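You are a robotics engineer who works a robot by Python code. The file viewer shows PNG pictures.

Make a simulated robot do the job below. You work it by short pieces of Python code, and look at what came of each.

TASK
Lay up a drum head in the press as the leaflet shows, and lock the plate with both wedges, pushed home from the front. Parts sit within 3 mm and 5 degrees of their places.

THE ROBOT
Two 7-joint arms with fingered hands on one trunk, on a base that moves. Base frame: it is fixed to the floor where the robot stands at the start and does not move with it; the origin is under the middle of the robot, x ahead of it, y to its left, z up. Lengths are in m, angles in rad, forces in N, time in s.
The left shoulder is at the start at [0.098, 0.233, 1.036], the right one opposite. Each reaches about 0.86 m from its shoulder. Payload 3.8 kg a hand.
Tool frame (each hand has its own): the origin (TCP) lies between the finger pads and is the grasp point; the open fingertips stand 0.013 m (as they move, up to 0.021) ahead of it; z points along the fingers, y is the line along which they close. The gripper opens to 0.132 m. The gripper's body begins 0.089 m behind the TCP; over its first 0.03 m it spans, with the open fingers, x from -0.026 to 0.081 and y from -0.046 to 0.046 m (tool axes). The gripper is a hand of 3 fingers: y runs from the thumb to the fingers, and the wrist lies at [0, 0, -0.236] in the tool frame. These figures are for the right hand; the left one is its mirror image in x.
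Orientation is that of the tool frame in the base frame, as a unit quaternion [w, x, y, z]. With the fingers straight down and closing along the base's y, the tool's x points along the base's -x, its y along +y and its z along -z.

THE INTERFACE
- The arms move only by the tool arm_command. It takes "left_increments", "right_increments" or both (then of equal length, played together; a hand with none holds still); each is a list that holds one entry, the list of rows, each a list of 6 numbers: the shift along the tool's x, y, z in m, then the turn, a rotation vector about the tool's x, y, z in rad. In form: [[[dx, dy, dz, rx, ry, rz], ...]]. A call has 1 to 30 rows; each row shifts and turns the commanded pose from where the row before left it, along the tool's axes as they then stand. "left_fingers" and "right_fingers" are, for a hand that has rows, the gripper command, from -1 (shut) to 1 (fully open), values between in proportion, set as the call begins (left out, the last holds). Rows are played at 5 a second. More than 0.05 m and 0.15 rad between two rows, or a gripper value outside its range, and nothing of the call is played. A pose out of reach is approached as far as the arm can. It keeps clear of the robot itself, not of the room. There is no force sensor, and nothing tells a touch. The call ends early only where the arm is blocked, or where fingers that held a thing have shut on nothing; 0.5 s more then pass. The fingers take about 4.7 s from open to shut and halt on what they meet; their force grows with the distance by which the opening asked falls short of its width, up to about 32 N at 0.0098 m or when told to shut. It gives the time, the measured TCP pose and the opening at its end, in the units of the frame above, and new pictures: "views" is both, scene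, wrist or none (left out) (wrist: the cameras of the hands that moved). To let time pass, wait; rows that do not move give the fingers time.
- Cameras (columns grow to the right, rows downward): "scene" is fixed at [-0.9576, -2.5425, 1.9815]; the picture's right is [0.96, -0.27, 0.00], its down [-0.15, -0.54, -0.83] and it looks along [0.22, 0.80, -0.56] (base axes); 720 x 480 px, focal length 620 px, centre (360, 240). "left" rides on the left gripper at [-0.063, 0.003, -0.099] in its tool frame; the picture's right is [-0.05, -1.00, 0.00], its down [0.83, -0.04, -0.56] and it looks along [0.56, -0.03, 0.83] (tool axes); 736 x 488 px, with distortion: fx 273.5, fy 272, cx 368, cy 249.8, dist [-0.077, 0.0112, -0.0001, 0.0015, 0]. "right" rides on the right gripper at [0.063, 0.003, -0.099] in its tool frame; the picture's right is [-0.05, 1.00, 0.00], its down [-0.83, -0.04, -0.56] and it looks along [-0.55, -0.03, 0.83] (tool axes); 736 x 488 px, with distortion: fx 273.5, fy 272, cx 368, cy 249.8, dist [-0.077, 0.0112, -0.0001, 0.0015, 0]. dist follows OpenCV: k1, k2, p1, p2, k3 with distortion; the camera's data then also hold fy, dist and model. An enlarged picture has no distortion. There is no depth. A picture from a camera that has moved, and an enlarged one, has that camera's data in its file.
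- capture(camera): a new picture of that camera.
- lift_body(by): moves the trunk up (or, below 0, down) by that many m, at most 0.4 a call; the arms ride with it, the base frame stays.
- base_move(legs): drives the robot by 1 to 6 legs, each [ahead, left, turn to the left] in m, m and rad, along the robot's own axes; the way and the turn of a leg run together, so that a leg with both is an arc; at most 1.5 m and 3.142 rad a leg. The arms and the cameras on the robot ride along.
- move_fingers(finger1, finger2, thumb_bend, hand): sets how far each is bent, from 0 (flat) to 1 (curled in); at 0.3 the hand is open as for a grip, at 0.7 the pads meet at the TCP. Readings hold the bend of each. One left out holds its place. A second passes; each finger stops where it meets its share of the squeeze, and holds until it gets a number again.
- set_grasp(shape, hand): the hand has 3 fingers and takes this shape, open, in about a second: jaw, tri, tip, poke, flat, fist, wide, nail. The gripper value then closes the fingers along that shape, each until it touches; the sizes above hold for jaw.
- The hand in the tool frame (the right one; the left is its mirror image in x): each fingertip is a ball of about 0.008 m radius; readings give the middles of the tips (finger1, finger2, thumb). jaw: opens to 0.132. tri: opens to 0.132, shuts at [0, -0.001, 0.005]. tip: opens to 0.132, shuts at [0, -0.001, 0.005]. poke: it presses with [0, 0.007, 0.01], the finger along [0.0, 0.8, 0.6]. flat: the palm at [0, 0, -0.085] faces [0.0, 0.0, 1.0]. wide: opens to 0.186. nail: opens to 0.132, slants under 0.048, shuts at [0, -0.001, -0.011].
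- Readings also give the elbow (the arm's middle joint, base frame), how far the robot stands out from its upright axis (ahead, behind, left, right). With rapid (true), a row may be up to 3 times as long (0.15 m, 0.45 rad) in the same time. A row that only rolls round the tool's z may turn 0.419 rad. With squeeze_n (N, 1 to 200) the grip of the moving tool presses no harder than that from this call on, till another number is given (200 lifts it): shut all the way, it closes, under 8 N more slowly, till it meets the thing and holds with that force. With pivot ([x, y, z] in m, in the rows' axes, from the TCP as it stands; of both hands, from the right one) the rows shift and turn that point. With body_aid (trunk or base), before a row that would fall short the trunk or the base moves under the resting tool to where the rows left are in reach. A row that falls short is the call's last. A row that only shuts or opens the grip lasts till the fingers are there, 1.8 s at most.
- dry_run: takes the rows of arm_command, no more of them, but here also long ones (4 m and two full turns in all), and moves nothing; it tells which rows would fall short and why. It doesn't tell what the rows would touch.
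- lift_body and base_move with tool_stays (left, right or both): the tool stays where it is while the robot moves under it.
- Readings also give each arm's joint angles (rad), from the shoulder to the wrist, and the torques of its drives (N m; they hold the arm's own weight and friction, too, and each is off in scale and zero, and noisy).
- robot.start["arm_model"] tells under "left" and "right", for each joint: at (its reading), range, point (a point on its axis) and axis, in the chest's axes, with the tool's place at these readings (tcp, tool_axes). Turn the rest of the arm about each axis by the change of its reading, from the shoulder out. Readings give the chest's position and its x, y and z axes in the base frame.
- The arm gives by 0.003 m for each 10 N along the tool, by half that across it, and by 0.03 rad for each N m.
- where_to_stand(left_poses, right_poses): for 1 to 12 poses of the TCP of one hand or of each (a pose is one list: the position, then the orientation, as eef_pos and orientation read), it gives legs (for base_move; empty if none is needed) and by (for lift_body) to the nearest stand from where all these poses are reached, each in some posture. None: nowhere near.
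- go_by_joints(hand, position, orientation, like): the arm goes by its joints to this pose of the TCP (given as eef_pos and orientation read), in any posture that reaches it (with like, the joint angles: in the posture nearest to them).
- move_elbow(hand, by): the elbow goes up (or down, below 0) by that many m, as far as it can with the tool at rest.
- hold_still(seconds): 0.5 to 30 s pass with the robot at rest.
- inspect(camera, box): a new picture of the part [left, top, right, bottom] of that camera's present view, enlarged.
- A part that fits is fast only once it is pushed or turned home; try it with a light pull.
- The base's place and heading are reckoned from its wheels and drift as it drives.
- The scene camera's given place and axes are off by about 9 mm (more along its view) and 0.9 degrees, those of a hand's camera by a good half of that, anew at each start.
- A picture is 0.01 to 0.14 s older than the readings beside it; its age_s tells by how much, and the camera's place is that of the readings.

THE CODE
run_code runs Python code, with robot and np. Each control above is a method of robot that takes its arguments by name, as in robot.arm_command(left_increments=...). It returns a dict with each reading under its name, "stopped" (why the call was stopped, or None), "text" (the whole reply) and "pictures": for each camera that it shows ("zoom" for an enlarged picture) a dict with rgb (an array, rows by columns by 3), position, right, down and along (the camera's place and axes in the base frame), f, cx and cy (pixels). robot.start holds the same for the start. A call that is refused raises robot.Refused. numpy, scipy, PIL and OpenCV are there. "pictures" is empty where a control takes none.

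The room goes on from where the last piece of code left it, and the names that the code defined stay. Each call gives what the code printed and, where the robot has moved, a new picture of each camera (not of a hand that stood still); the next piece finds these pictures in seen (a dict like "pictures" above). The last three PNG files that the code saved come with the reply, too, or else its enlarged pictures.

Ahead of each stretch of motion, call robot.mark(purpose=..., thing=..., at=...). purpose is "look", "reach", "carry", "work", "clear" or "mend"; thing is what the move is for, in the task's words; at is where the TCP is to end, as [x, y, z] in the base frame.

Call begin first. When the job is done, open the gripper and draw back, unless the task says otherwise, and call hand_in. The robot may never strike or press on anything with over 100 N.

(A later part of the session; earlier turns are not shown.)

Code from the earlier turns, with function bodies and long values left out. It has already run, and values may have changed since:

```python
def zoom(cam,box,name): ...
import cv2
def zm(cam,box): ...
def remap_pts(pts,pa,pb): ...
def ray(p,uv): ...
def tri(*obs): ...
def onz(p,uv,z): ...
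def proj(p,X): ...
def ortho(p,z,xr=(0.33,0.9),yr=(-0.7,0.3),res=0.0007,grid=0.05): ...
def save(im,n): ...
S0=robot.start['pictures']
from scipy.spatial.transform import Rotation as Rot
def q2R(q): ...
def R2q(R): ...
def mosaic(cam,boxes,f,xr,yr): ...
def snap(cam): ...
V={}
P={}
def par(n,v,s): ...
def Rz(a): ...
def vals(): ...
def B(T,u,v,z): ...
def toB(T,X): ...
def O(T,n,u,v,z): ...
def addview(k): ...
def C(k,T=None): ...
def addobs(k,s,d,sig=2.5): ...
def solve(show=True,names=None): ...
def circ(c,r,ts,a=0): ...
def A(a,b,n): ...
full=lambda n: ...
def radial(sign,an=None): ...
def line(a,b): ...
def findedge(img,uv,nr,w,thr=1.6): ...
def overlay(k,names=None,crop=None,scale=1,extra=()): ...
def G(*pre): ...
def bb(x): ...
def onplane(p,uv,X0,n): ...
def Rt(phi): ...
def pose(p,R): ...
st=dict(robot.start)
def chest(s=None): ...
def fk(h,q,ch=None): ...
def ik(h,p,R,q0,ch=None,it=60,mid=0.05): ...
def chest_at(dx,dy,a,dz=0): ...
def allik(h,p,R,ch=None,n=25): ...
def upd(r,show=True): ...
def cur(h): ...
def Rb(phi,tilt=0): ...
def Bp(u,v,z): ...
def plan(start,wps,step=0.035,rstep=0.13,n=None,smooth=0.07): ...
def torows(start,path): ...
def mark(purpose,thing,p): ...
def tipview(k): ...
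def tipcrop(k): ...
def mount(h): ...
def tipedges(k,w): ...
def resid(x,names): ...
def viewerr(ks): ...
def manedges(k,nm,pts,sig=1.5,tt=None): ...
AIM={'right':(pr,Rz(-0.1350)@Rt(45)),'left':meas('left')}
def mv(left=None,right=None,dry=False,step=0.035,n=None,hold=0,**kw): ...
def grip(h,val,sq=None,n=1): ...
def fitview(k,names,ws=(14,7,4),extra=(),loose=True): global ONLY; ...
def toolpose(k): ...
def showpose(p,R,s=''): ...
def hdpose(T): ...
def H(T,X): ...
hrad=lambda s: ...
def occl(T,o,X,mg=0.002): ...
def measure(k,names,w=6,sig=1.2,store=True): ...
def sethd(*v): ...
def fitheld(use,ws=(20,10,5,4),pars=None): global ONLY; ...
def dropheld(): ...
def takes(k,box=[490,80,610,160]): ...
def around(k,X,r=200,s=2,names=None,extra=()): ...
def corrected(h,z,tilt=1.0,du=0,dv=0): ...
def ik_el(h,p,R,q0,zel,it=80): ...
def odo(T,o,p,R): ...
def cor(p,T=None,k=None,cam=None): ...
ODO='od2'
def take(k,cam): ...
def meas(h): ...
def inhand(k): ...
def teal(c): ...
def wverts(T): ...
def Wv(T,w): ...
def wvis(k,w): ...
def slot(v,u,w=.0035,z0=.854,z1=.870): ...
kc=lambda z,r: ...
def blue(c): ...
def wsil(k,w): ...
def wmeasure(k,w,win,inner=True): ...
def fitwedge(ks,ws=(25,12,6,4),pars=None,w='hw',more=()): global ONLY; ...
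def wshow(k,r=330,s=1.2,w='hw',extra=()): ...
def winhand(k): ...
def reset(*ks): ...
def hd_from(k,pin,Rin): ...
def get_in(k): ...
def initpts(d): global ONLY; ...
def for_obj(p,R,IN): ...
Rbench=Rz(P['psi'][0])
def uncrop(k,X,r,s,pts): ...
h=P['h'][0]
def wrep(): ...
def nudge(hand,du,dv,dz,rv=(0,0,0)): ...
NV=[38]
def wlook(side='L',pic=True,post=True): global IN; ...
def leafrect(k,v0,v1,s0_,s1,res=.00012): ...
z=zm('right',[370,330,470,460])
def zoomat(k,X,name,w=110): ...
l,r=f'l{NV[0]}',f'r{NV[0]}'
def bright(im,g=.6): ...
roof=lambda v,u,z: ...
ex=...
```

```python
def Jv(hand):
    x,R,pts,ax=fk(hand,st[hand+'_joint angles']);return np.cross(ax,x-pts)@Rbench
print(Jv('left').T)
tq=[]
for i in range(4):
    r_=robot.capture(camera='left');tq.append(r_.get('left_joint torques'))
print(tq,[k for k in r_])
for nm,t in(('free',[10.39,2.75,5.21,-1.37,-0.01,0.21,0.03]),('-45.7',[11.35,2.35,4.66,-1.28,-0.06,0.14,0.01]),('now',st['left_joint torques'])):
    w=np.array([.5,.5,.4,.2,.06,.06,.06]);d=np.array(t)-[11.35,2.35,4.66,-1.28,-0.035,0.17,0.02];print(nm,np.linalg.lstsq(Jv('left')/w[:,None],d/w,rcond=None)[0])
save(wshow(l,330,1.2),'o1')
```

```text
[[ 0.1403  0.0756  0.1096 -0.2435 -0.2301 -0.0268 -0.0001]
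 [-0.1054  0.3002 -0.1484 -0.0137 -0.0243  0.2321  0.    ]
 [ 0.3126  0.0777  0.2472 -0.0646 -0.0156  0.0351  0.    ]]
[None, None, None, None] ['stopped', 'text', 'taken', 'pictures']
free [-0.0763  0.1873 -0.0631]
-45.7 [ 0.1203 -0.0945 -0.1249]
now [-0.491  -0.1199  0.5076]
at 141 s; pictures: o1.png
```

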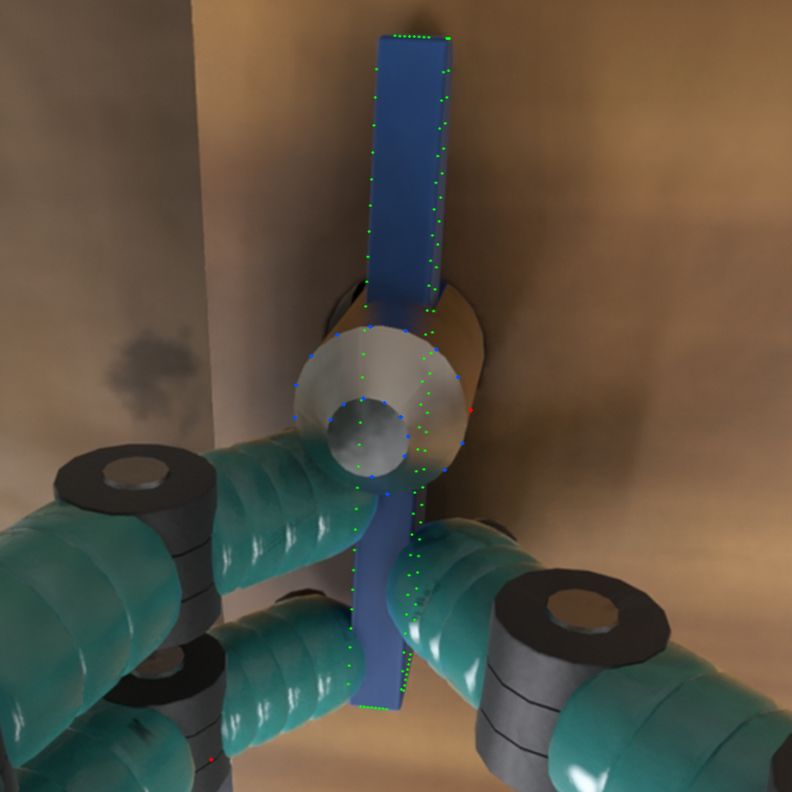

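```python
TQ0=np.array([11.35,2.6,4.7,-1.2,0.0,0.17,0.03])
def force():
    w=np.array([.5,.5,.4,.2,.06,.06,.06]);d=np.array(st['left_joint torques'])-TQ0;f=np.linalg.lstsq(Jv('left')/w[:,None],d/w,rcond=None)[0];return np.round(f,1)
def step(du,dv=0,dz=0,n=2):
    a=nudge('left',du,dv,dz);rows=torows(AIM['left'],[(AIM['left'][0]+(a[0]-AIM['left'][0])*(i+1)/n,a[1]) for i in range(n)])
    r=upd(robot.arm_command(left_increments=[rows]),False);AIM['left']=a if not r['stopped'] else meas('left')
    print('step',du,r['stopped'],'aim',bb(AIM['left'][0]),'at',bb(meas('left')[0]),'F',force(),st['left_width'],st['left_fingertips']);return r
grip('left',.013/.093-1);print(force())
step(-.0052,n=1)
grip('left',-1,20,2);print(force())
wlook()
```

```text
grip None 142.6 0.0116 [0.66, 0.66, 0.67] [[-0.0125, 0.0137, 0.0058], [0.012, 0.0142, 0.0048], [0.0001, -0.0154, 0.004]] [-0.023   0.0952  0.8749]
[-0.1 -0.1  2.6]
step -0.0052 None aim [-0.0311  0.0967  0.8749] at [-0.0295  0.0986  0.874 ] F [-0.5 -0.3  0.5] 0.0123 [[-0.0125, 0.0137, 0.0058], [0.012, 0.0142, 0.0048], [0.0001, -0.0154, 0.004]]
grip None 144.4 0.003 [0.69, 0.7, 0.69] [[-0.0123, 0.0088, 0.0057], [0.0114, 0.008, 0.0046], [0.0001, -0.0097, 0.0026]] [-0.0286  0.0965  0.8737]
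[-0.2 -0.4  0.9]
cost 4.894927698332232 84
hd_u -0.0424±1.4; hd_v 0.0996±0.3; hd_z 0.8576±2.5; hd_a 0.0134±5.1; hd_ru 0.0270±19.4; hd_rv 0.0165±36.6
cost 22.119847288213744 226
hd_u -0.0408±0.1; hd_v 0.0997±0.3; hd_z 0.8589±0.3; hd_a 0.0104±4.3; hd_ru 0.0415±13.8; hd_rv 0.0101±6.7
wedge in hand [ 0.0102 -0.0017  0.0154] axis [-0.9977  0.0309  0.0599] up [-0.0561  0.1121 -0.9921]
tips in wedge frame [[0.0222, 0.0085, 0.0121], [-0.0015, 0.0085, 0.0118], [0.0091, -0.0098, 0.0124]]
head bottom [-0.0408  0.0997  0.8589] tip bottom [0.0335 0.1004 0.8582] tip top [0.0336 0.1001 0.8654] h 0.0998
tool [-0.0313  0.0987  0.8748] yaw -1.27 z [ 0.0488  0.1517 -0.9872]
aim [-0.0311  0.0967  0.8749] yaw -1.43 z [ 0.0514  0.1552 -0.9865]
at 144 s; pictures: scene, left, o1.png
```

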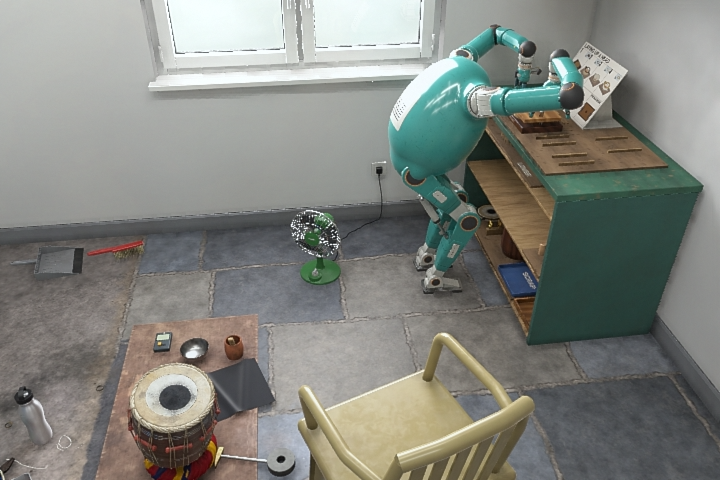

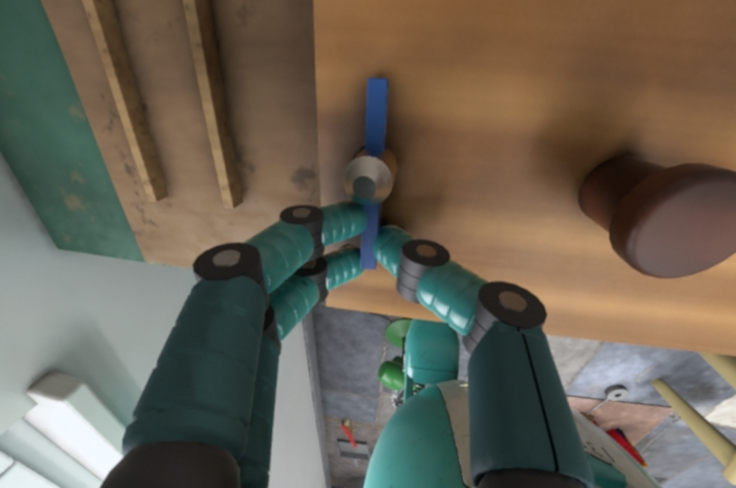

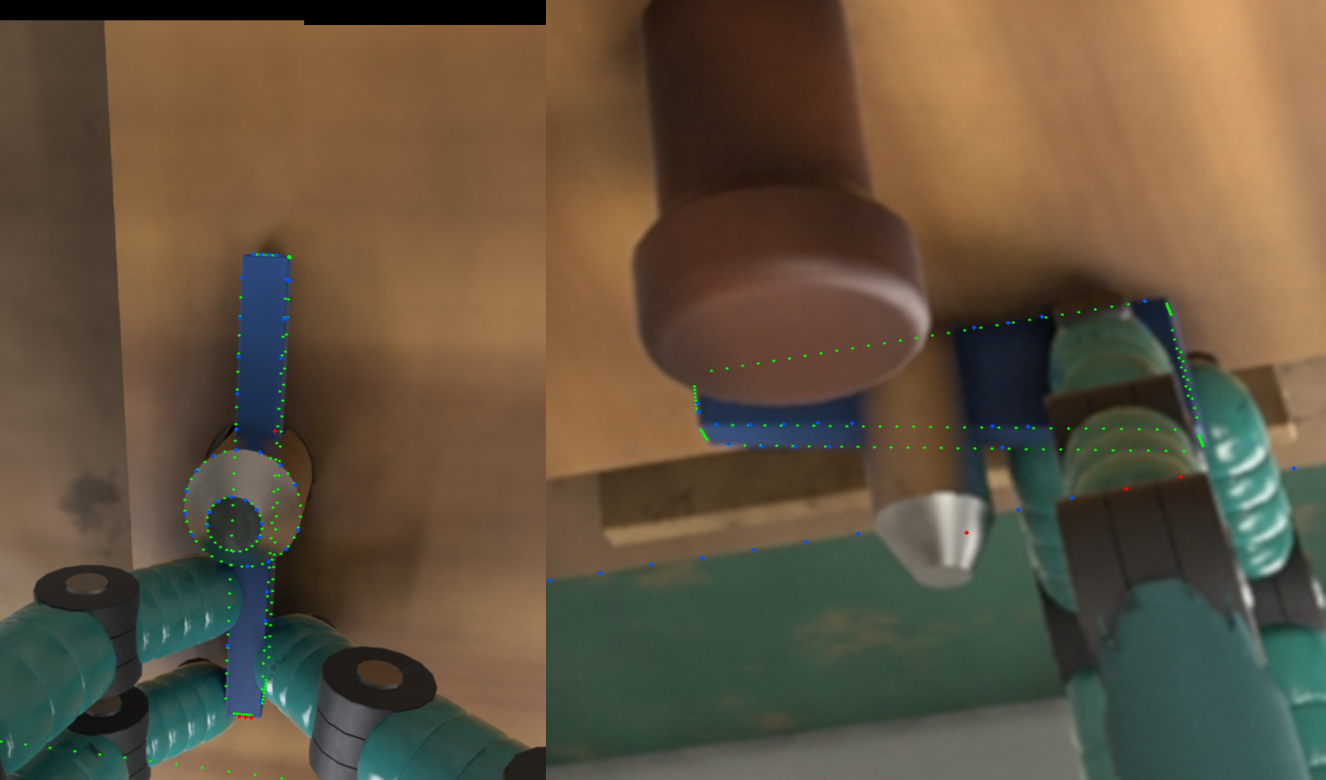

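```python
for i in range(4):
    step(.0015)
    if force()[0]>9 or st['stopped']: break
wlook()
```

```text
step 0.0015 None aim [-0.0296  0.0967  0.8749] at [-0.0291  0.0988  0.874 ] F [ 1.7 -0.4  2.8] 0.003 [[-0.0123, 0.0088, 0.0057], [0.0114, 0.008, 0.0046], [0.0001, -0.0097, 0.0026]]
step 0.0015 None aim [-0.0281  0.0967  0.8749] at [-0.0287  0.0989  0.8743] F [ 3.9 -1.8  4.7] 0.003 [[-0.0123, 0.0088, 0.0057], [0.0114, 0.008, 0.0046], [-0.0002, -0.0092, 0.0027]]
step 0.0015 None aim [-0.0266  0.0967  0.8749] at [-0.0267  0.0989  0.8734] F [ 5.4 -2.7  4.8] 0.003 [[-0.0118, 0.01, 0.0048], [0.0114, 0.008, 0.0046], [-0.0002, -0.0092, 0.0027]]
step 0.0015 None aim [-0.0251  0.0967  0.8749] at [-0.0263  0.0981  0.8743] F [ 4.8 -1.3  5.7] 0.003 [[-0.0118, 0.01, 0.0048], [0.0114, 0.008, 0.0046], [-0.0002, -0.0092, 0.0027]]
cost 8.144977934424473 91
hd_u -0.0373±0.1; hd_v 0.0996±0.4; hd_z 0.8598±0.8; hd_a 0.0277±6.8; hd_ru 0.0859±13.6; hd_rv 0.0270±39.2
cost 25.6889530239999 238
hd_u -0.0374±0.0; hd_v 0.0995±0.2; hd_z 0.8598±0.3; hd_a 0.0299±3.4; hd_ru 0.0822±9.2; hd_rv 0.0312±6.2
wedge in hand [ 0.0107 -0.001   0.0146] axis [-0.9961  0.046   0.0754] up [-0.072   0.0728 -0.9947]
tips in wedge frame [[0.0221, 0.0091, 0.0122], [-0.0011, 0.0083, 0.0106], [0.0095, -0.0096, 0.0121]]
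head bottom [-0.0374  0.0995  0.8598] tip bottom [0.0369 0.1018 0.8576] tip top [0.0371 0.1012 0.8649] h 0.0998
tool [-0.0273  0.0979  0.8748] yaw -1.14 z [ 0.0424  0.1529 -0.9873]
aim [-0.0251  0.0967  0.8749] yaw -1.43 z [ 0.0514  0.1552 -0.9865]
at 147 s; pictures: scene, left, o1.png
```

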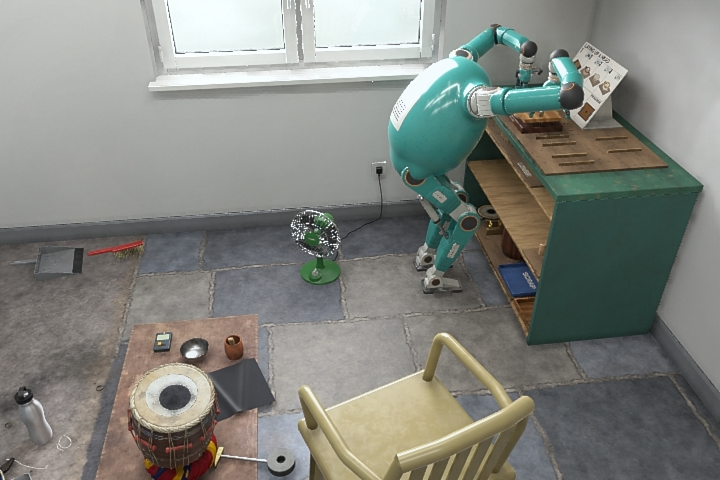

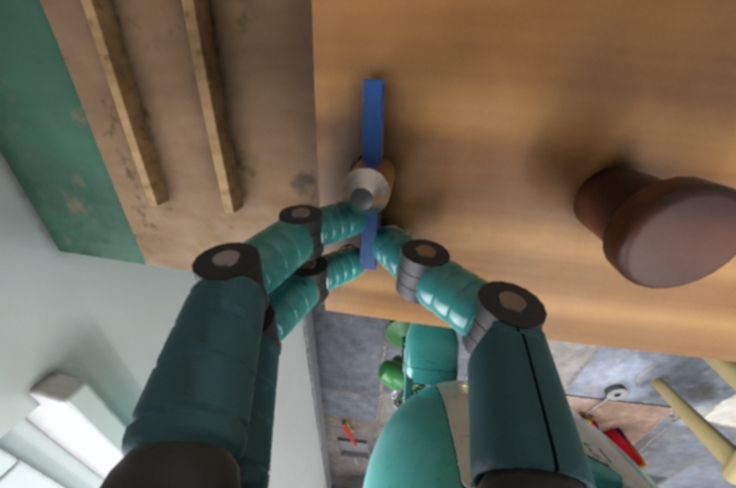

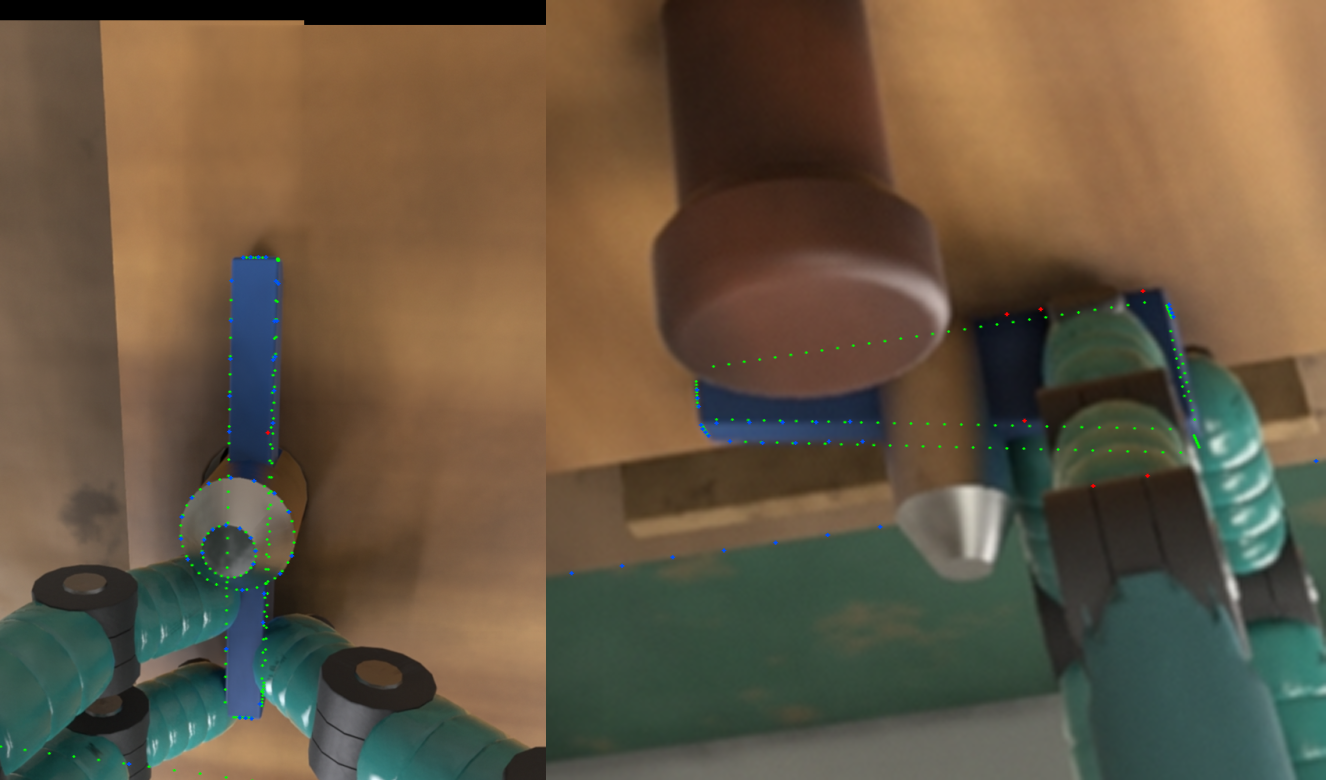

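```python
def tipu(side='L'):
    NV[0]+=1;l=f'l{NV[0]}';take(l,'left');base=G('mat_f','mat_l','sp_f') if side=='L' else G('mat_f','sp_f','sp_r')
    fitview(l,base,(14,6));fitview(l,base+['top'+side,'cone'+side],(30,16,8,4))
    P['hd_z'][0]=.858;P['hd_rv'][0]=0;fitwedge([l],(30,15,8,4),['hd_u','hd_v','hd_a','hd_ru']);showpose(*toolpose(l),'tool');save(wshow(l,330,1.2),'o1');dropheld()
step(-.0022);tipu()
step(-.0012);tipu()
```

```text
step -0.0022 None aim [-0.0273  0.0967  0.8749] at [-0.0267  0.0979  0.8736] F [ 1.  -2.3  6.6] 0.003 [[-0.0118, 0.01, 0.0048], [0.0114, 0.008, 0.0046], [-0.0002, -0.0092, 0.0027]]
cost 10.653852601951408 84
hd_u -0.0373±0.1; hd_v 0.0997±0.2; hd_a 0.0264±3.3; hd_ru 0.0809±10.0
tool [-0.0276  0.0979  0.8746] yaw -1.00 z [ 0.0419  0.1528 -0.9874]
step -0.0012 None aim [-0.0285  0.0967  0.8749] at [-0.027   0.0978  0.8736] F [-1.5 -2.3  7.2] 0.003 [[-0.0118, 0.01, 0.0048], [0.0114, 0.008, 0.0046], [-0.0002, -0.0092, 0.0027]]
cost 9.893524351084482 85
hd_u -0.0374±0.1; hd_v 0.0997±0.2; hd_a 0.0274±3.1; hd_ru 0.0835±9.0
tool [-0.0279  0.0978  0.8746] yaw -0.97 z [ 0.0459  0.1521 -0.9873]
at 148 s; pictures: scene, o1.png
```

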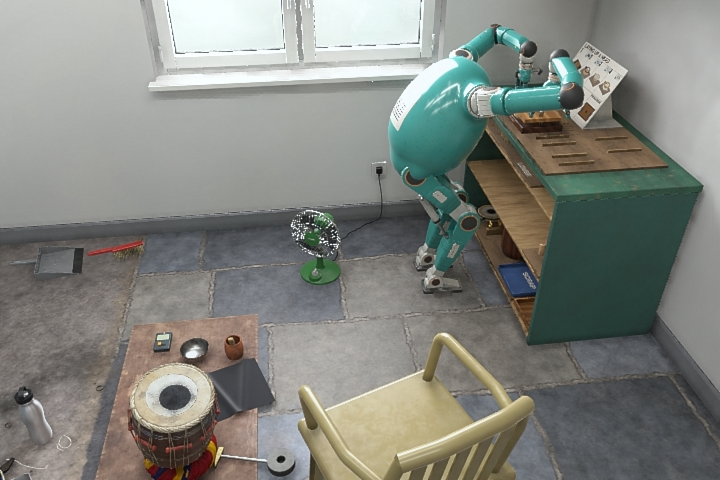

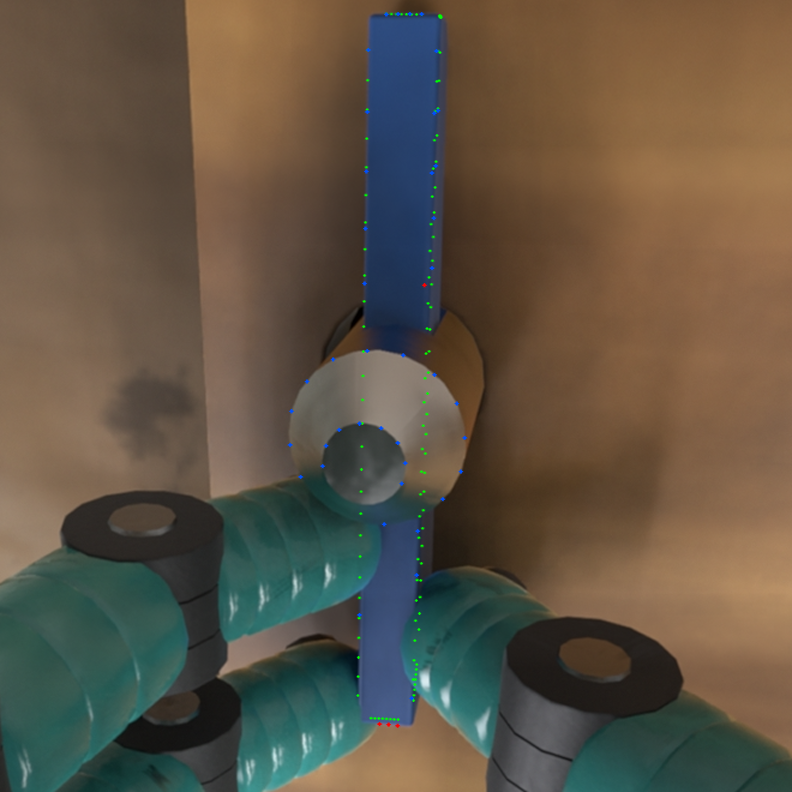

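```python
step(0,.0007,-.0013);print(st['left_joint torques']);tipu()
```

```text
step 0 None aim [-0.0285  0.0974  0.8736] at [-0.0272  0.098   0.8733] F [-2.3 -1.1  2.9] 0.003 [[-0.0118, 0.01, 0.0048], [0.0114, 0.008, 0.0046], [-0.0002, -0.0092, 0.0027]]
[11.78, 2.54, 5.63, -0.69, 0.5, 0.07, -0.11]
cost 8.314908129248511 81
hd_u -0.0377±0.1; hd_v 0.0998±0.3; hd_a 0.0265±3.3; hd_ru 0.0846±11.5
tool [-0.0283  0.0979  0.8744] yaw -0.95 z [ 0.0482  0.1519 -0.9872]
at 149 s; pictures: scene, o1.png
```

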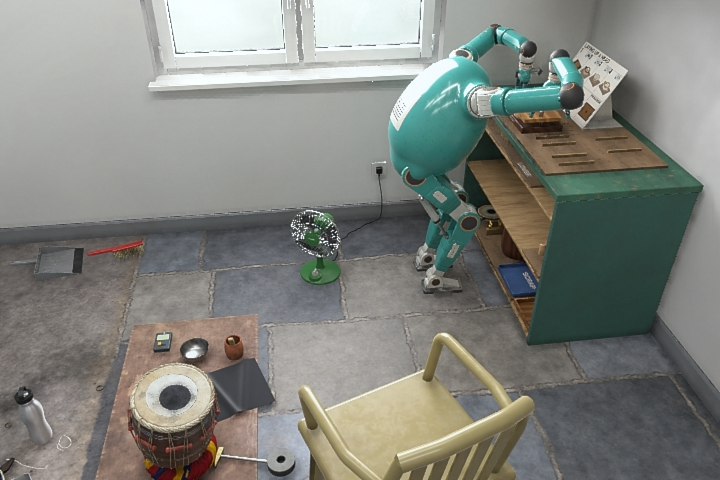

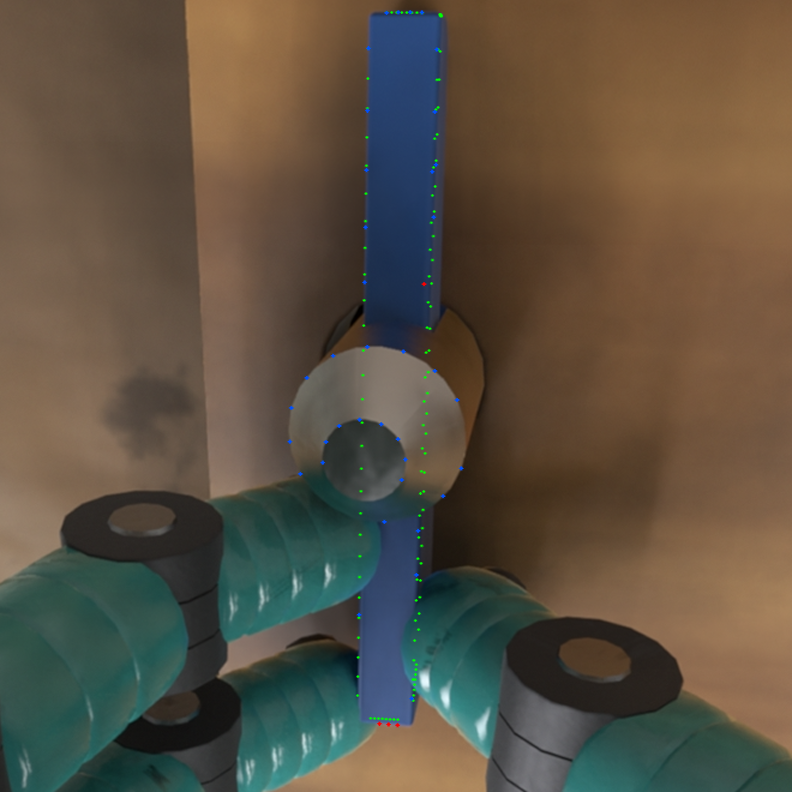

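```python
mm=dict(V['l23']);mm.update(mount('left'));mm['odo']=None;mm=cor(mm,cam='left');ex=np.array([1.,0,0])
J={n:onplane(mm,np.array(uv)/.55,[x,0,0],ex) for n,uv,x in(('fD',(562,411),-.0208),('fP',(426,493),-.0218),('tD',(866,479),-.01),('tP',(1017,573),-.011))};print(J)
def handpts(op):
    t=(op-.007)/(.026-.007);out=[]
    th=[np.array([0,-.0089-op/2,.004]),(1-t)*np.array([0,-.0235,-.016])+t*J['tD']*[0,1,1],(1-t)*np.array([0,-.044,-.0435])+t*J['tP']*[0,1,1],np.array([0,-.032,-.087])]
    ch=[(th,(.009,.0105,.012,.013))]
    for x in(-.012,.012): ch.append(([np.array([x,.0076+op/2,.005]),(1-t)*np.array([0,.027,-.0112])+t*J['fD']*[0,1,1]+[x,0,0],(1-t)*np.array([0,.04,-.0422])+t*J['fP']*[0,1,1]+[x,0,0],np.array([x,.03,-.09])],(.008,.0095,.011,.011)))
    for c,r in ch:
        for i in range(3):
            for s in np.linspace(0,1,5): out.append([*(c[i]*(1-s)+c[i+1]*s),r[i]*(1-s)+r[i+1]*s])
    for y in(-.018,.018): out.append([0,y,-.11,.029])
    out+= [[-.069,.003,-.106,.019],[0,0,-.16,.04],[0,0,-.236,.045]]
    return np.array(out)
def leafclear(p,R,op):
    Hh=handpts(op);X=np.array([toB(vals(),p+R@x) for x in Hh[:,:3]]);s=(X[:,0]-.1941)*.5+(X[:,2]-.8001)*.866;d=-(X[:,0]-.1941)*.866+(X[:,2]-.8001)*.5
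    D=np.sqrt(np.maximum(d,0)**2+np.maximum(X[:,1]-.2918,0)**2+np.maximum(-s-.005,0)**2+np.maximum(s-.3,0)**2)-Hh[:,3];return D.min(),int(D.argmin())
T=vals();w2p=Bp(T['w2_u'],T['w2_v'],T['zmat']);w2R=Rbench@Rz(T['w2_a'])
def g2(yaw,tilt,roll,al=.0135,zc=.0155):
    R=Rbench@Rz(np.radians(yaw))@Rot.from_euler('xy',[-roll,-tilt],degrees=True).as_matrix()@Rt(0);c=w2p+w2R@[al,0,zc-.0045];return c-R[:,2]*.0045,R
for yaw in(11.5,5,0):
  for tilt in(0,8,14):
    for roll in(0,8):
        p,R=g2(yaw,tilt,roll);print(yaw,tilt,roll,[('%.4f'%a,b) for a,b in(leafclear(p,R,.016),leafclear(p,R,.007))],np.round((p+np.array([[-.012,.011,.005],[.012,.011,.005],[0,-.0124,.0035]])@R.T-w2p)@w2R,4)[:,2])
```

```text
{'fD': array([-0.0208,  0.0362, -0.0121]), 'fP': array([-0.0218,  0.047 , -0.0445]), 'tD': array([-0.01  , -0.0312, -0.016 ]), 'tP': array([-0.011 , -0.0496, -0.0445])}
11.5 0 0 [('-0.0094', 3), ('-0.0071', 4)] [0.0105 0.0105 0.012 ]
11.5 0 8 [('-0.0069', 3), ('-0.0041', 4)] [0.009  0.009  0.0137]
11.5 8 0 [('-0.0082', 2), ('-0.0060', 3)] [0.0122 0.0088 0.012 ]
11.5 8 8 [('-0.0061', 2), ('-0.0030', 3)] [0.0107 0.0073 0.0137]
11.5 14 0 [('-0.0083', 2), ('-0.0052', 3)] [0.0134 0.0076 0.012 ]
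11.5 14 8 [('-0.0057', 2), ('-0.0022', 2)] [0.0119 0.0061 0.0136]
5 0 0 [('-0.0081', 2), ('-0.0058', 3)] [0.0105 0.0105 0.012 ]
5 0 8 [('-0.0058', 2), ('-0.0031', 3)] [0.009  0.009  0.0137]
5 8 0 [('-0.0074', 2), ('-0.0044', 3)] [0.0122 0.0088 0.012 ]
5 8 8 [('-0.0048', 2), ('-0.0018', 2)] [0.0107 0.0073 0.0137]
5 14 0 [('-0.0067', 2), ('-0.0036', 2)] [0.0134 0.0076 0.012 ]
5 14 8 [('-0.0044', 1), ('-0.0013', 2)] [0.0119 0.0061 0.0136]
0 0 0 [('-0.0070', 2), ('-0.0045', 3)] [0.0105 0.0105 0.012 ]
0 0 8 [('-0.0048', 2), ('-0.0021', 3)] [0.009  0.009  0.0137]
0 8 0 [('-0.0059', 2), ('-0.0032', 2)] [0.0122 0.0088 0.012 ]
0 8 8 [('-0.0040', 1), ('-0.0010', 2)] [0.0107 0.0073 0.0137]
0 14 0 [('-0.0053', 1), ('-0.0027', 2)] [0.0134 0.0076 0.012 ]
0 14 8 [('-0.0037', 1), ('-0.0004', 2)] [0.0119 0.0061 0.0136]
at 149 s; pictures: none, as the robot has not moved
```

```python
import inspect as _i
print({k:np.round(P[k][0],4) for k in P if k.startswith(('w1','w2','hd_','w'))})
print(w2p,bb(w2p),J)
a=robot.capture(camera='left')['pictures']['left']['rgb'];b=robot.capture(camera='right')['pictures']['right']['rgb']
save(np.vstack([a,b]),'o1')
print([k for k in V])
```

```text
{'hd_u': np.float64(-0.0377), 'hd_v': np.float64(0.0998), 'hd_z': np.float64(0.858), 'hd_a': np.float64(0.0265), 'hd_ru': np.float64(0.0846), 'hd_rv': np.int64(0), 'wL': np.float64(0.0743), 'wt': np.float64(0.0068), 'wh': np.float64(0.018), 'wl': np.float64(0.0073), 'w1_u': np.float64(0.1446), 'w1_v': np.float64(0.1045), 'w1_a': np.float64(-1.5682), 'w2_u': np.float64(0.1867), 'w2_v': np.float64(0.3125), 'w2_a': np.float64(0.2005)}
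[0.7533 0.1458 0.7935] [0.1867 0.3125 0.7935] {'fD': array([-0.0208,  0.0362, -0.0121]), 'fP': array([-0.0218,  0.047 , -0.0445]), 'tD': array([-0.01  , -0.0312, -0.016 ]), 'tP': array([-0.011 , -0.0496, -0.0445])}
['r0', 'l0', 's0', 'r1', 'l1', 'r2', 'l2', 'tr1', 'tr2', 'tl2', 'sx', 'r3', 'r4', 'l4', 's4', 'r5', 'l5', 's5', 'r6', 's6', 's7', 'r8', 'l8', 'l9', 'r9', 'l10', 'l11', 'l12', 'l14', 'l15', 'l16', 'l17', 'l18', 's18', 'l19', 's19', 'l20', 'l21', 'l22', 'l23', 'l24', 'l25', 'r26', 'r27', 'l27', 's27', 'r28', 'l28', 's28', 'r29', 'l29', 's29', 'r30', 'l30', 's30', 'r31', 'r32', 's32', 'r33', 'l33', 's33', 'r34', 'l34', 's34', 'r35', 'l35', 's35', 'r36', 'l36', 's36', 'r37', 'l37', 's37', 'l38', 'r38', 's38', 'l39', 'r39', 'l40', 'r40', 'l41', 'r41', 'l42', 'r42', 'l43', 'r43', 'l44', 'r44', 'zl', 'zr', 'zr2', 'l45', 'r45', 'l46', 'r46', 'l47', 'l48', 'l49']
at 149 s; pictures: o1.png
```

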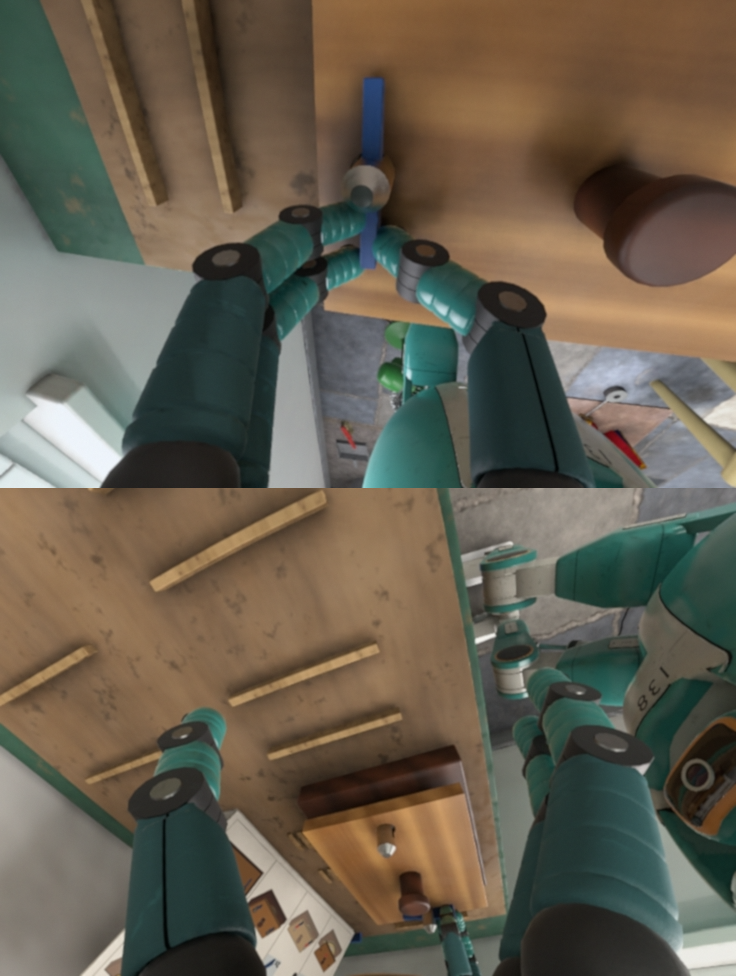

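```python
print('F now',force())
mark('work','left wedge',Bp(-0.024,0.098,0.874))
a=nudge('left',0.004,0.0006,0.0,(-0.06,0,0))
mv(left=[(a[0],a[1],0.002)],n=4)
print('F',force())
tipu('L');wrep()
```

```text
F now [-2.3 -1.1  2.9]
stopped: None clock 150.0
left B [-0.024   0.0964  0.8734] yaw-ps -1.36 z [ 0.0508  0.0968 -0.994 ] w 0.003 [0.69, 0.7, 0.69] q [2.014, 1.365, -1.136, 2.311, -1.368, 1.698, -0.173]
right B [-0.0442 -0.2747  0.9376] yaw-ps 72.79 z [ 0.0039 -0.0046 -1.    ] w 0.1319 [0.3, 0.3, 0.29] q [2.25, 1.389, -1.18, 2.257, -1.119, 1.669, 1.719]
base [0.0936, -0.1824, -0.14] chest [0.1441, -0.1891, 1.0241]
left 5 rows; err mm [-0.5  0.7 -0.2] mrad [1.  0.6 3.1] elbow [-0.1046  0.365   1.0911] tips [[-0.0114, 0.0088, 0.0064], [0.0114, 0.008, 0.0046], [-0.0002, -0.0092, 0.0027]]
F [ 5.3 -1.6  3. ]
cost 5.85086211043292 82
hd_u -0.0377±0.1; hd_v 0.0989±0.2; hd_a 0.0195±2.5; hd_ru -0.0052±10.7
tool [-0.0272  0.0986  0.8746] yaw -1.01 z [ 0.0414  0.1006 -0.9941]
head bottom [-0.0377  0.0989  0.858 ] tip bottom [0.0366 0.1003 0.858 ] tip top [0.0366 0.1004 0.8653] h 0.0998
at 150 s; pictures: scene, left, o1.png
```

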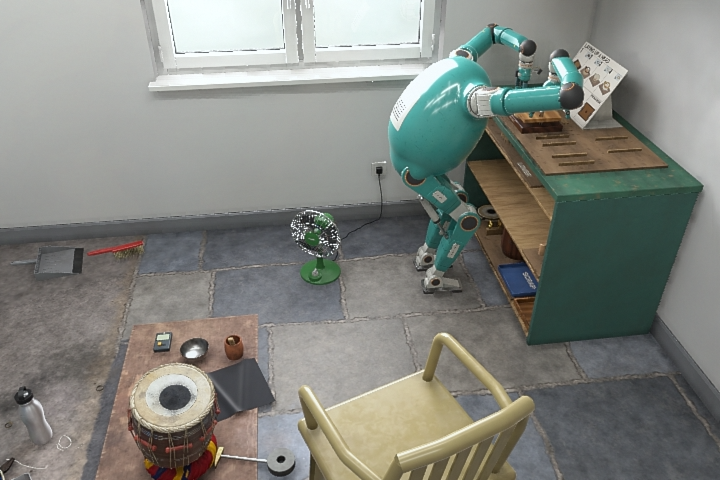

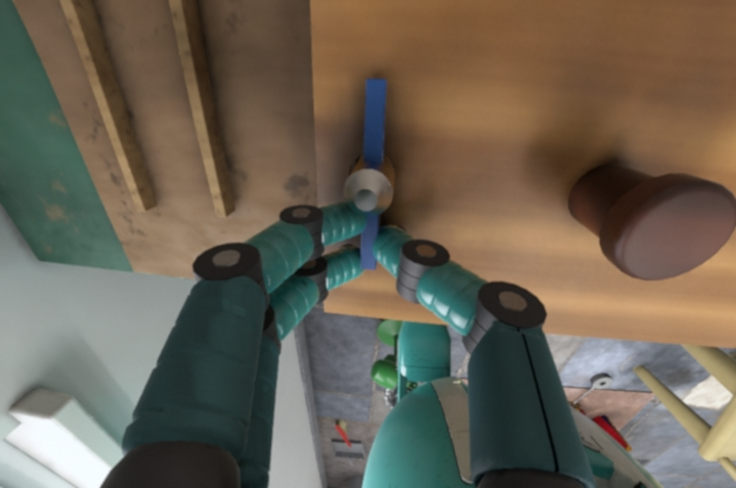

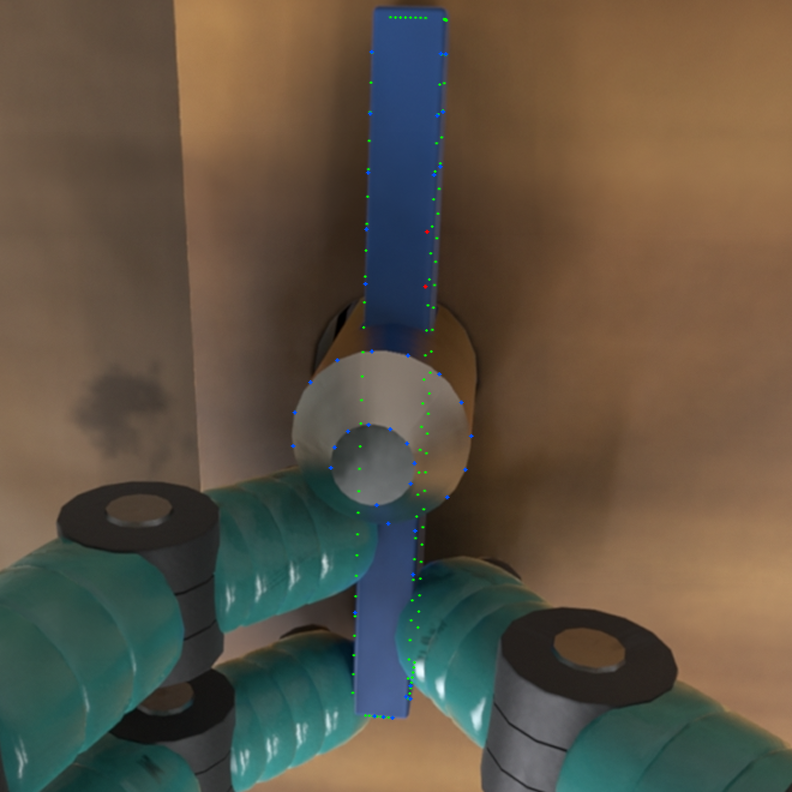

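```python
mark('work','left wedge',Bp(-0.044,0.118,0.8735))
a=nudge('left',-0.0025,0.0005,0.0)
mv(left=[(a[0],a[1],0.003)],n=2,hold=2,left_fingers=0.019/0.093-1)
print('F',force(),st['left_width'])
if st['left_width']>0.014:
    R0=Rb(0,0)
    mv(left=[(Bp(-0.046,0.100,0.8737),R0,0.008),(Bp(-0.0515,0.108,0.8735),R0,0.006),(Bp(-0.0495,0.118,0.8735),R0,0.005)])
    print('F',force())
    tipu('L');wrep()
    k=f'l{NV[0]}';p,R=toolpose(k);print('tips',[bb(p+R@np.array(t)) for t in st['left_fingertips']])
```

```text
stopped: None clock 151.1
left B [-0.0243  0.098   0.8752] yaw-ps -1.35 z [ 0.057   0.0931 -0.994 ] w 0.0184 [0.65, 0.64, 0.64] q [2.014, 1.374, -1.131, 2.318, -1.368, 1.696, -0.173]
right B [-0.0438 -0.275   0.9374] yaw-ps 72.79 z [ 0.0039 -0.0046 -1.    ] w 0.1319 [0.3, 0.3, 0.29] q [2.25, 1.389, -1.182, 2.257, -1.121, 1.669, 1.719]
base [0.0936, -0.1824, -0.14] chest [0.1444, -0.1893, 1.0241]
left 2 rows; err mm [1.7 1.8 1.6] mrad [-2.7 -5.6  2.7] elbow [-0.1069  0.3622  1.0898] tips [[-0.0125, 0.0181, 0.0054], [0.0116, 0.017, 0.0055], [0.0002, -0.0196, 0.0043]]
F [-0.  -0.1  0.6] 0.0184
stopped: None clock 153.4
left B [-0.0456  0.1187  0.8733] yaw-ps -0.21 z [ 0.002   0.0001 -1.    ] w 0.0189 [0.64, 0.64, 0.64] q [1.939, 1.539, -1.075, 2.368, -1.279, 1.6, -0.264]
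right B [-0.0438 -0.275   0.9374] yaw-ps 72.79 z [ 0.0039 -0.0046 -1.    ] w 0.1319 [0.3, 0.3, 0.29] q [2.25, 1.389, -1.182, 2.257, -1.119, 1.669, 1.719]
base [0.0936, -0.1824, -0.14] chest [0.1444, -0.1893, 1.0241]
left 9 rows; err mm [ 2.9  3.  -0.2] mrad [ 0.1 -2.  -1.8] elbow [-0.1512  0.4017  1.0937] tips [[-0.0125, 0.0181, 0.0054], [0.0116, 0.017, 0.0055], [0.0002, -0.0196, 0.0043]]
F [-0.  -0.  -1.8]
cost 4.253128975128732 80
hd_u -0.0378±0.1; hd_v 0.0987±0.2; hd_a 0.0205±1.5; hd_ru 0.0051±11.5
tool [-0.0506  0.1196  0.8744] yaw 0.13 z [-0.0049 -0.0024 -1.    ]
head bottom [-0.0378  0.0987  0.858 ] tip bottom [0.0366 0.1003 0.858 ] tip top [0.0366 0.1002 0.8653] h 0.0998
tips [array([-0.0382,  0.1377,  0.8689]), array([-0.0623,  0.1365,  0.8689]), array([-0.0508,  0.1   ,  0.8702])]
at 153 s; pictures: scene, left, o1.png
```

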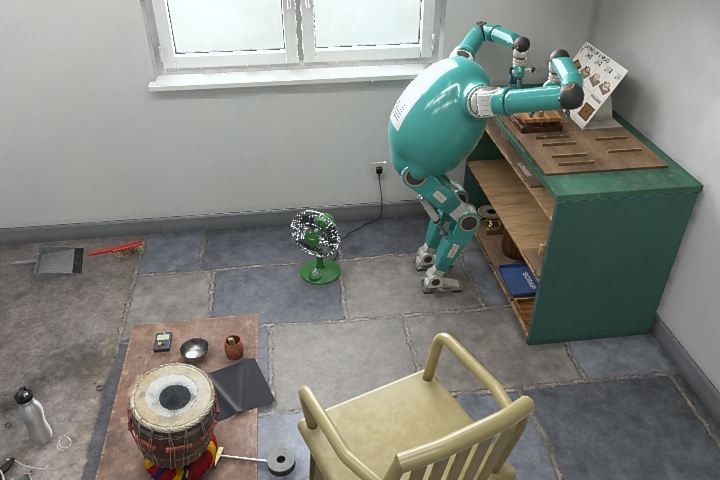

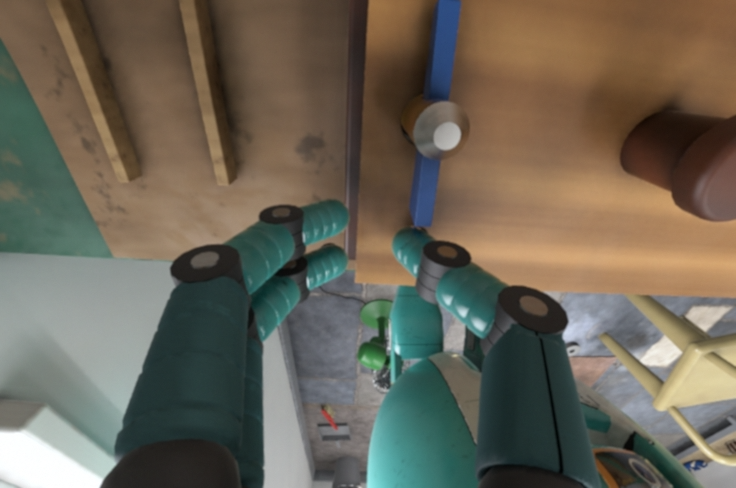

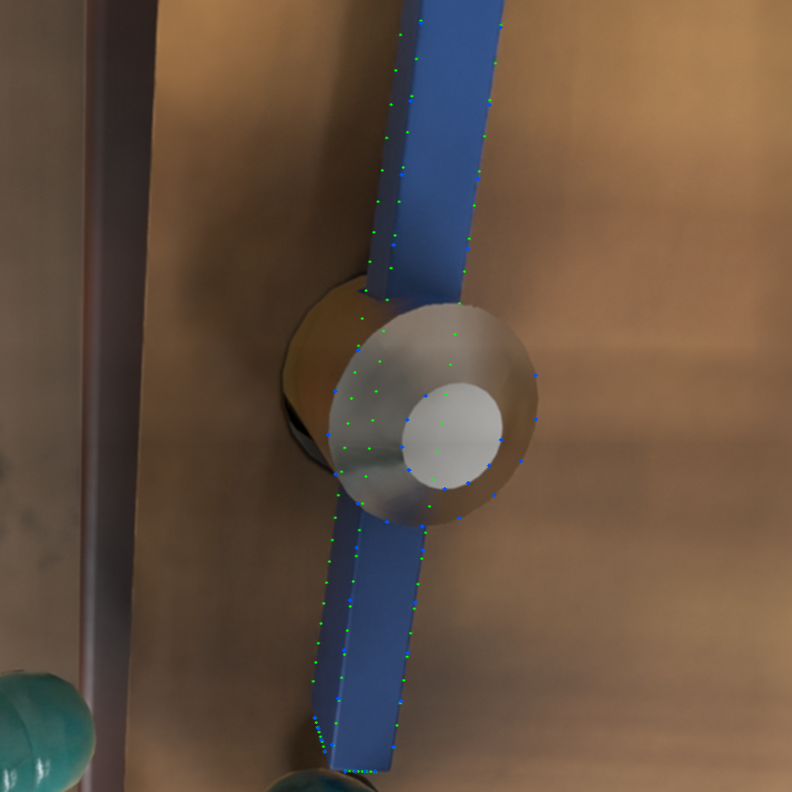

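```python
TQ0=np.array(st['left_joint torques'])
AIM['left']=(toolpose(k)[0],AIM['left'][1])
step(0.009,-0.0008,-0.001,n=4)
tipu('L');wrep()
k=f'l{NV[0]}';p,R=toolpose(k);print('tips',[bb(p+R@np.array(t)) for t in st['left_fingertips']])
```

```text
step 0.009 None aim [-0.0416  0.1188  0.8734] at [-0.0416  0.1194  0.8728] F [ 4.1 -0.6  0.5] 0.0189 [[-0.0125, 0.0181, 0.0054], [0.0116, 0.017, 0.0055], [0.0, -0.0181, 0.0036]]
cost 8.305963424897916 91
hd_u -0.0358±0.0; hd_v 0.0991±0.1; hd_a 0.0111±1.4; hd_ru -0.0021±7.8
tool [-0.0443  0.1189  0.8726] yaw -0.35 z [ 0.0001  0.0013 -1.    ]
head bottom [-0.0358  0.0991  0.858 ] tip bottom [0.0385 0.0999 0.858 ] tip top [0.0385 0.0999 0.8653] h 0.0998
tips [array([-0.0317,  0.137 ,  0.8672]), array([-0.0558,  0.136 ,  0.8671]), array([-0.0444,  0.1008,  0.8689])]
at 155 s; pictures: scene, left, o1.png
```

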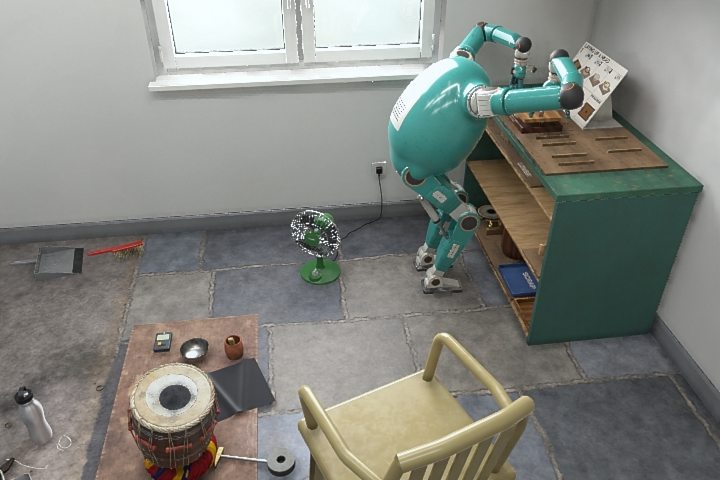

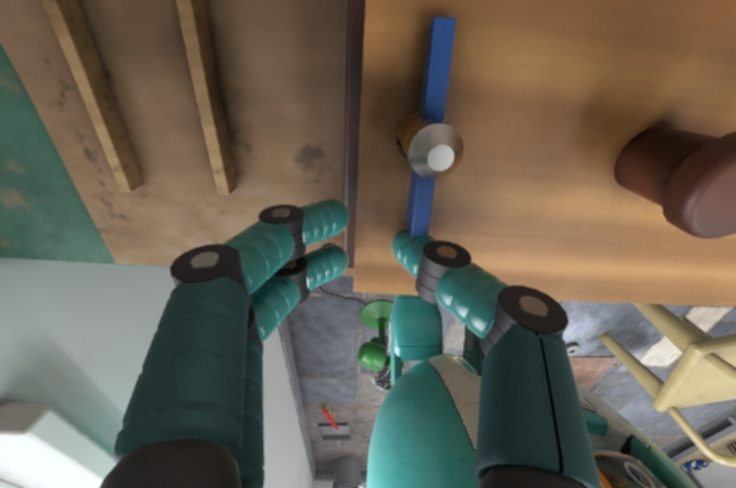

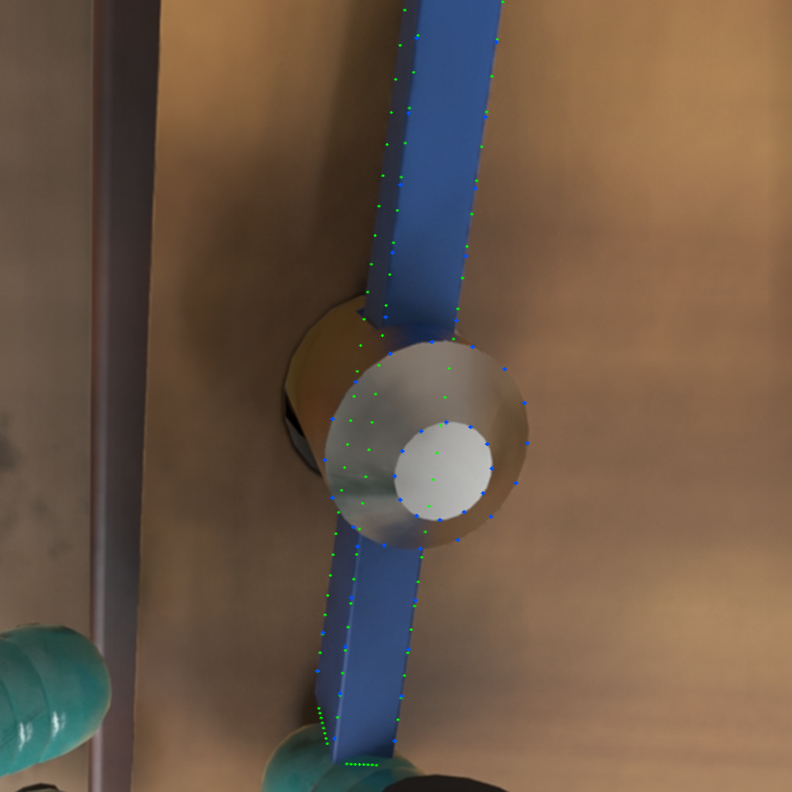

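```python
step(0.004,-0.0012,0.0003,n=3)
tipu('L');wrep()
k=f'l{NV[0]}';p,R=toolpose(k);print('tips',[bb(p+R@np.array(t)) for t in st['left_fingertips']])
```

```text
step 0.004 None aim [-0.0376  0.1176  0.8737] at [-0.0402  0.1191  0.8721] F [ 9.2 -1.1  2.9] 0.0179 [[-0.0125, 0.0181, 0.0054], [0.0116, 0.017, 0.0055], [0.0, -0.0181, 0.0036]]
cost 12.13938282876001 92
hd_u -0.0359±0.0; hd_v 0.0988±0.1; hd_a 0.0182±1.4; hd_ru -0.0041±7.8
tool [-0.0434  0.118   0.8722] yaw -0.22 z [-0.0088  0.0037 -1.    ]
head bottom [-0.0359  0.0988  0.858 ] tip bottom [0.0384 0.1002 0.858 ] tip top [0.0384 0.1002 0.8653] h 0.0998
tips [array([-0.0309,  0.1361,  0.8667]), array([-0.055 ,  0.1351,  0.8669]), array([-0.0435,  0.0999,  0.8685])]
at 156 s; pictures: scene, o1.png
```

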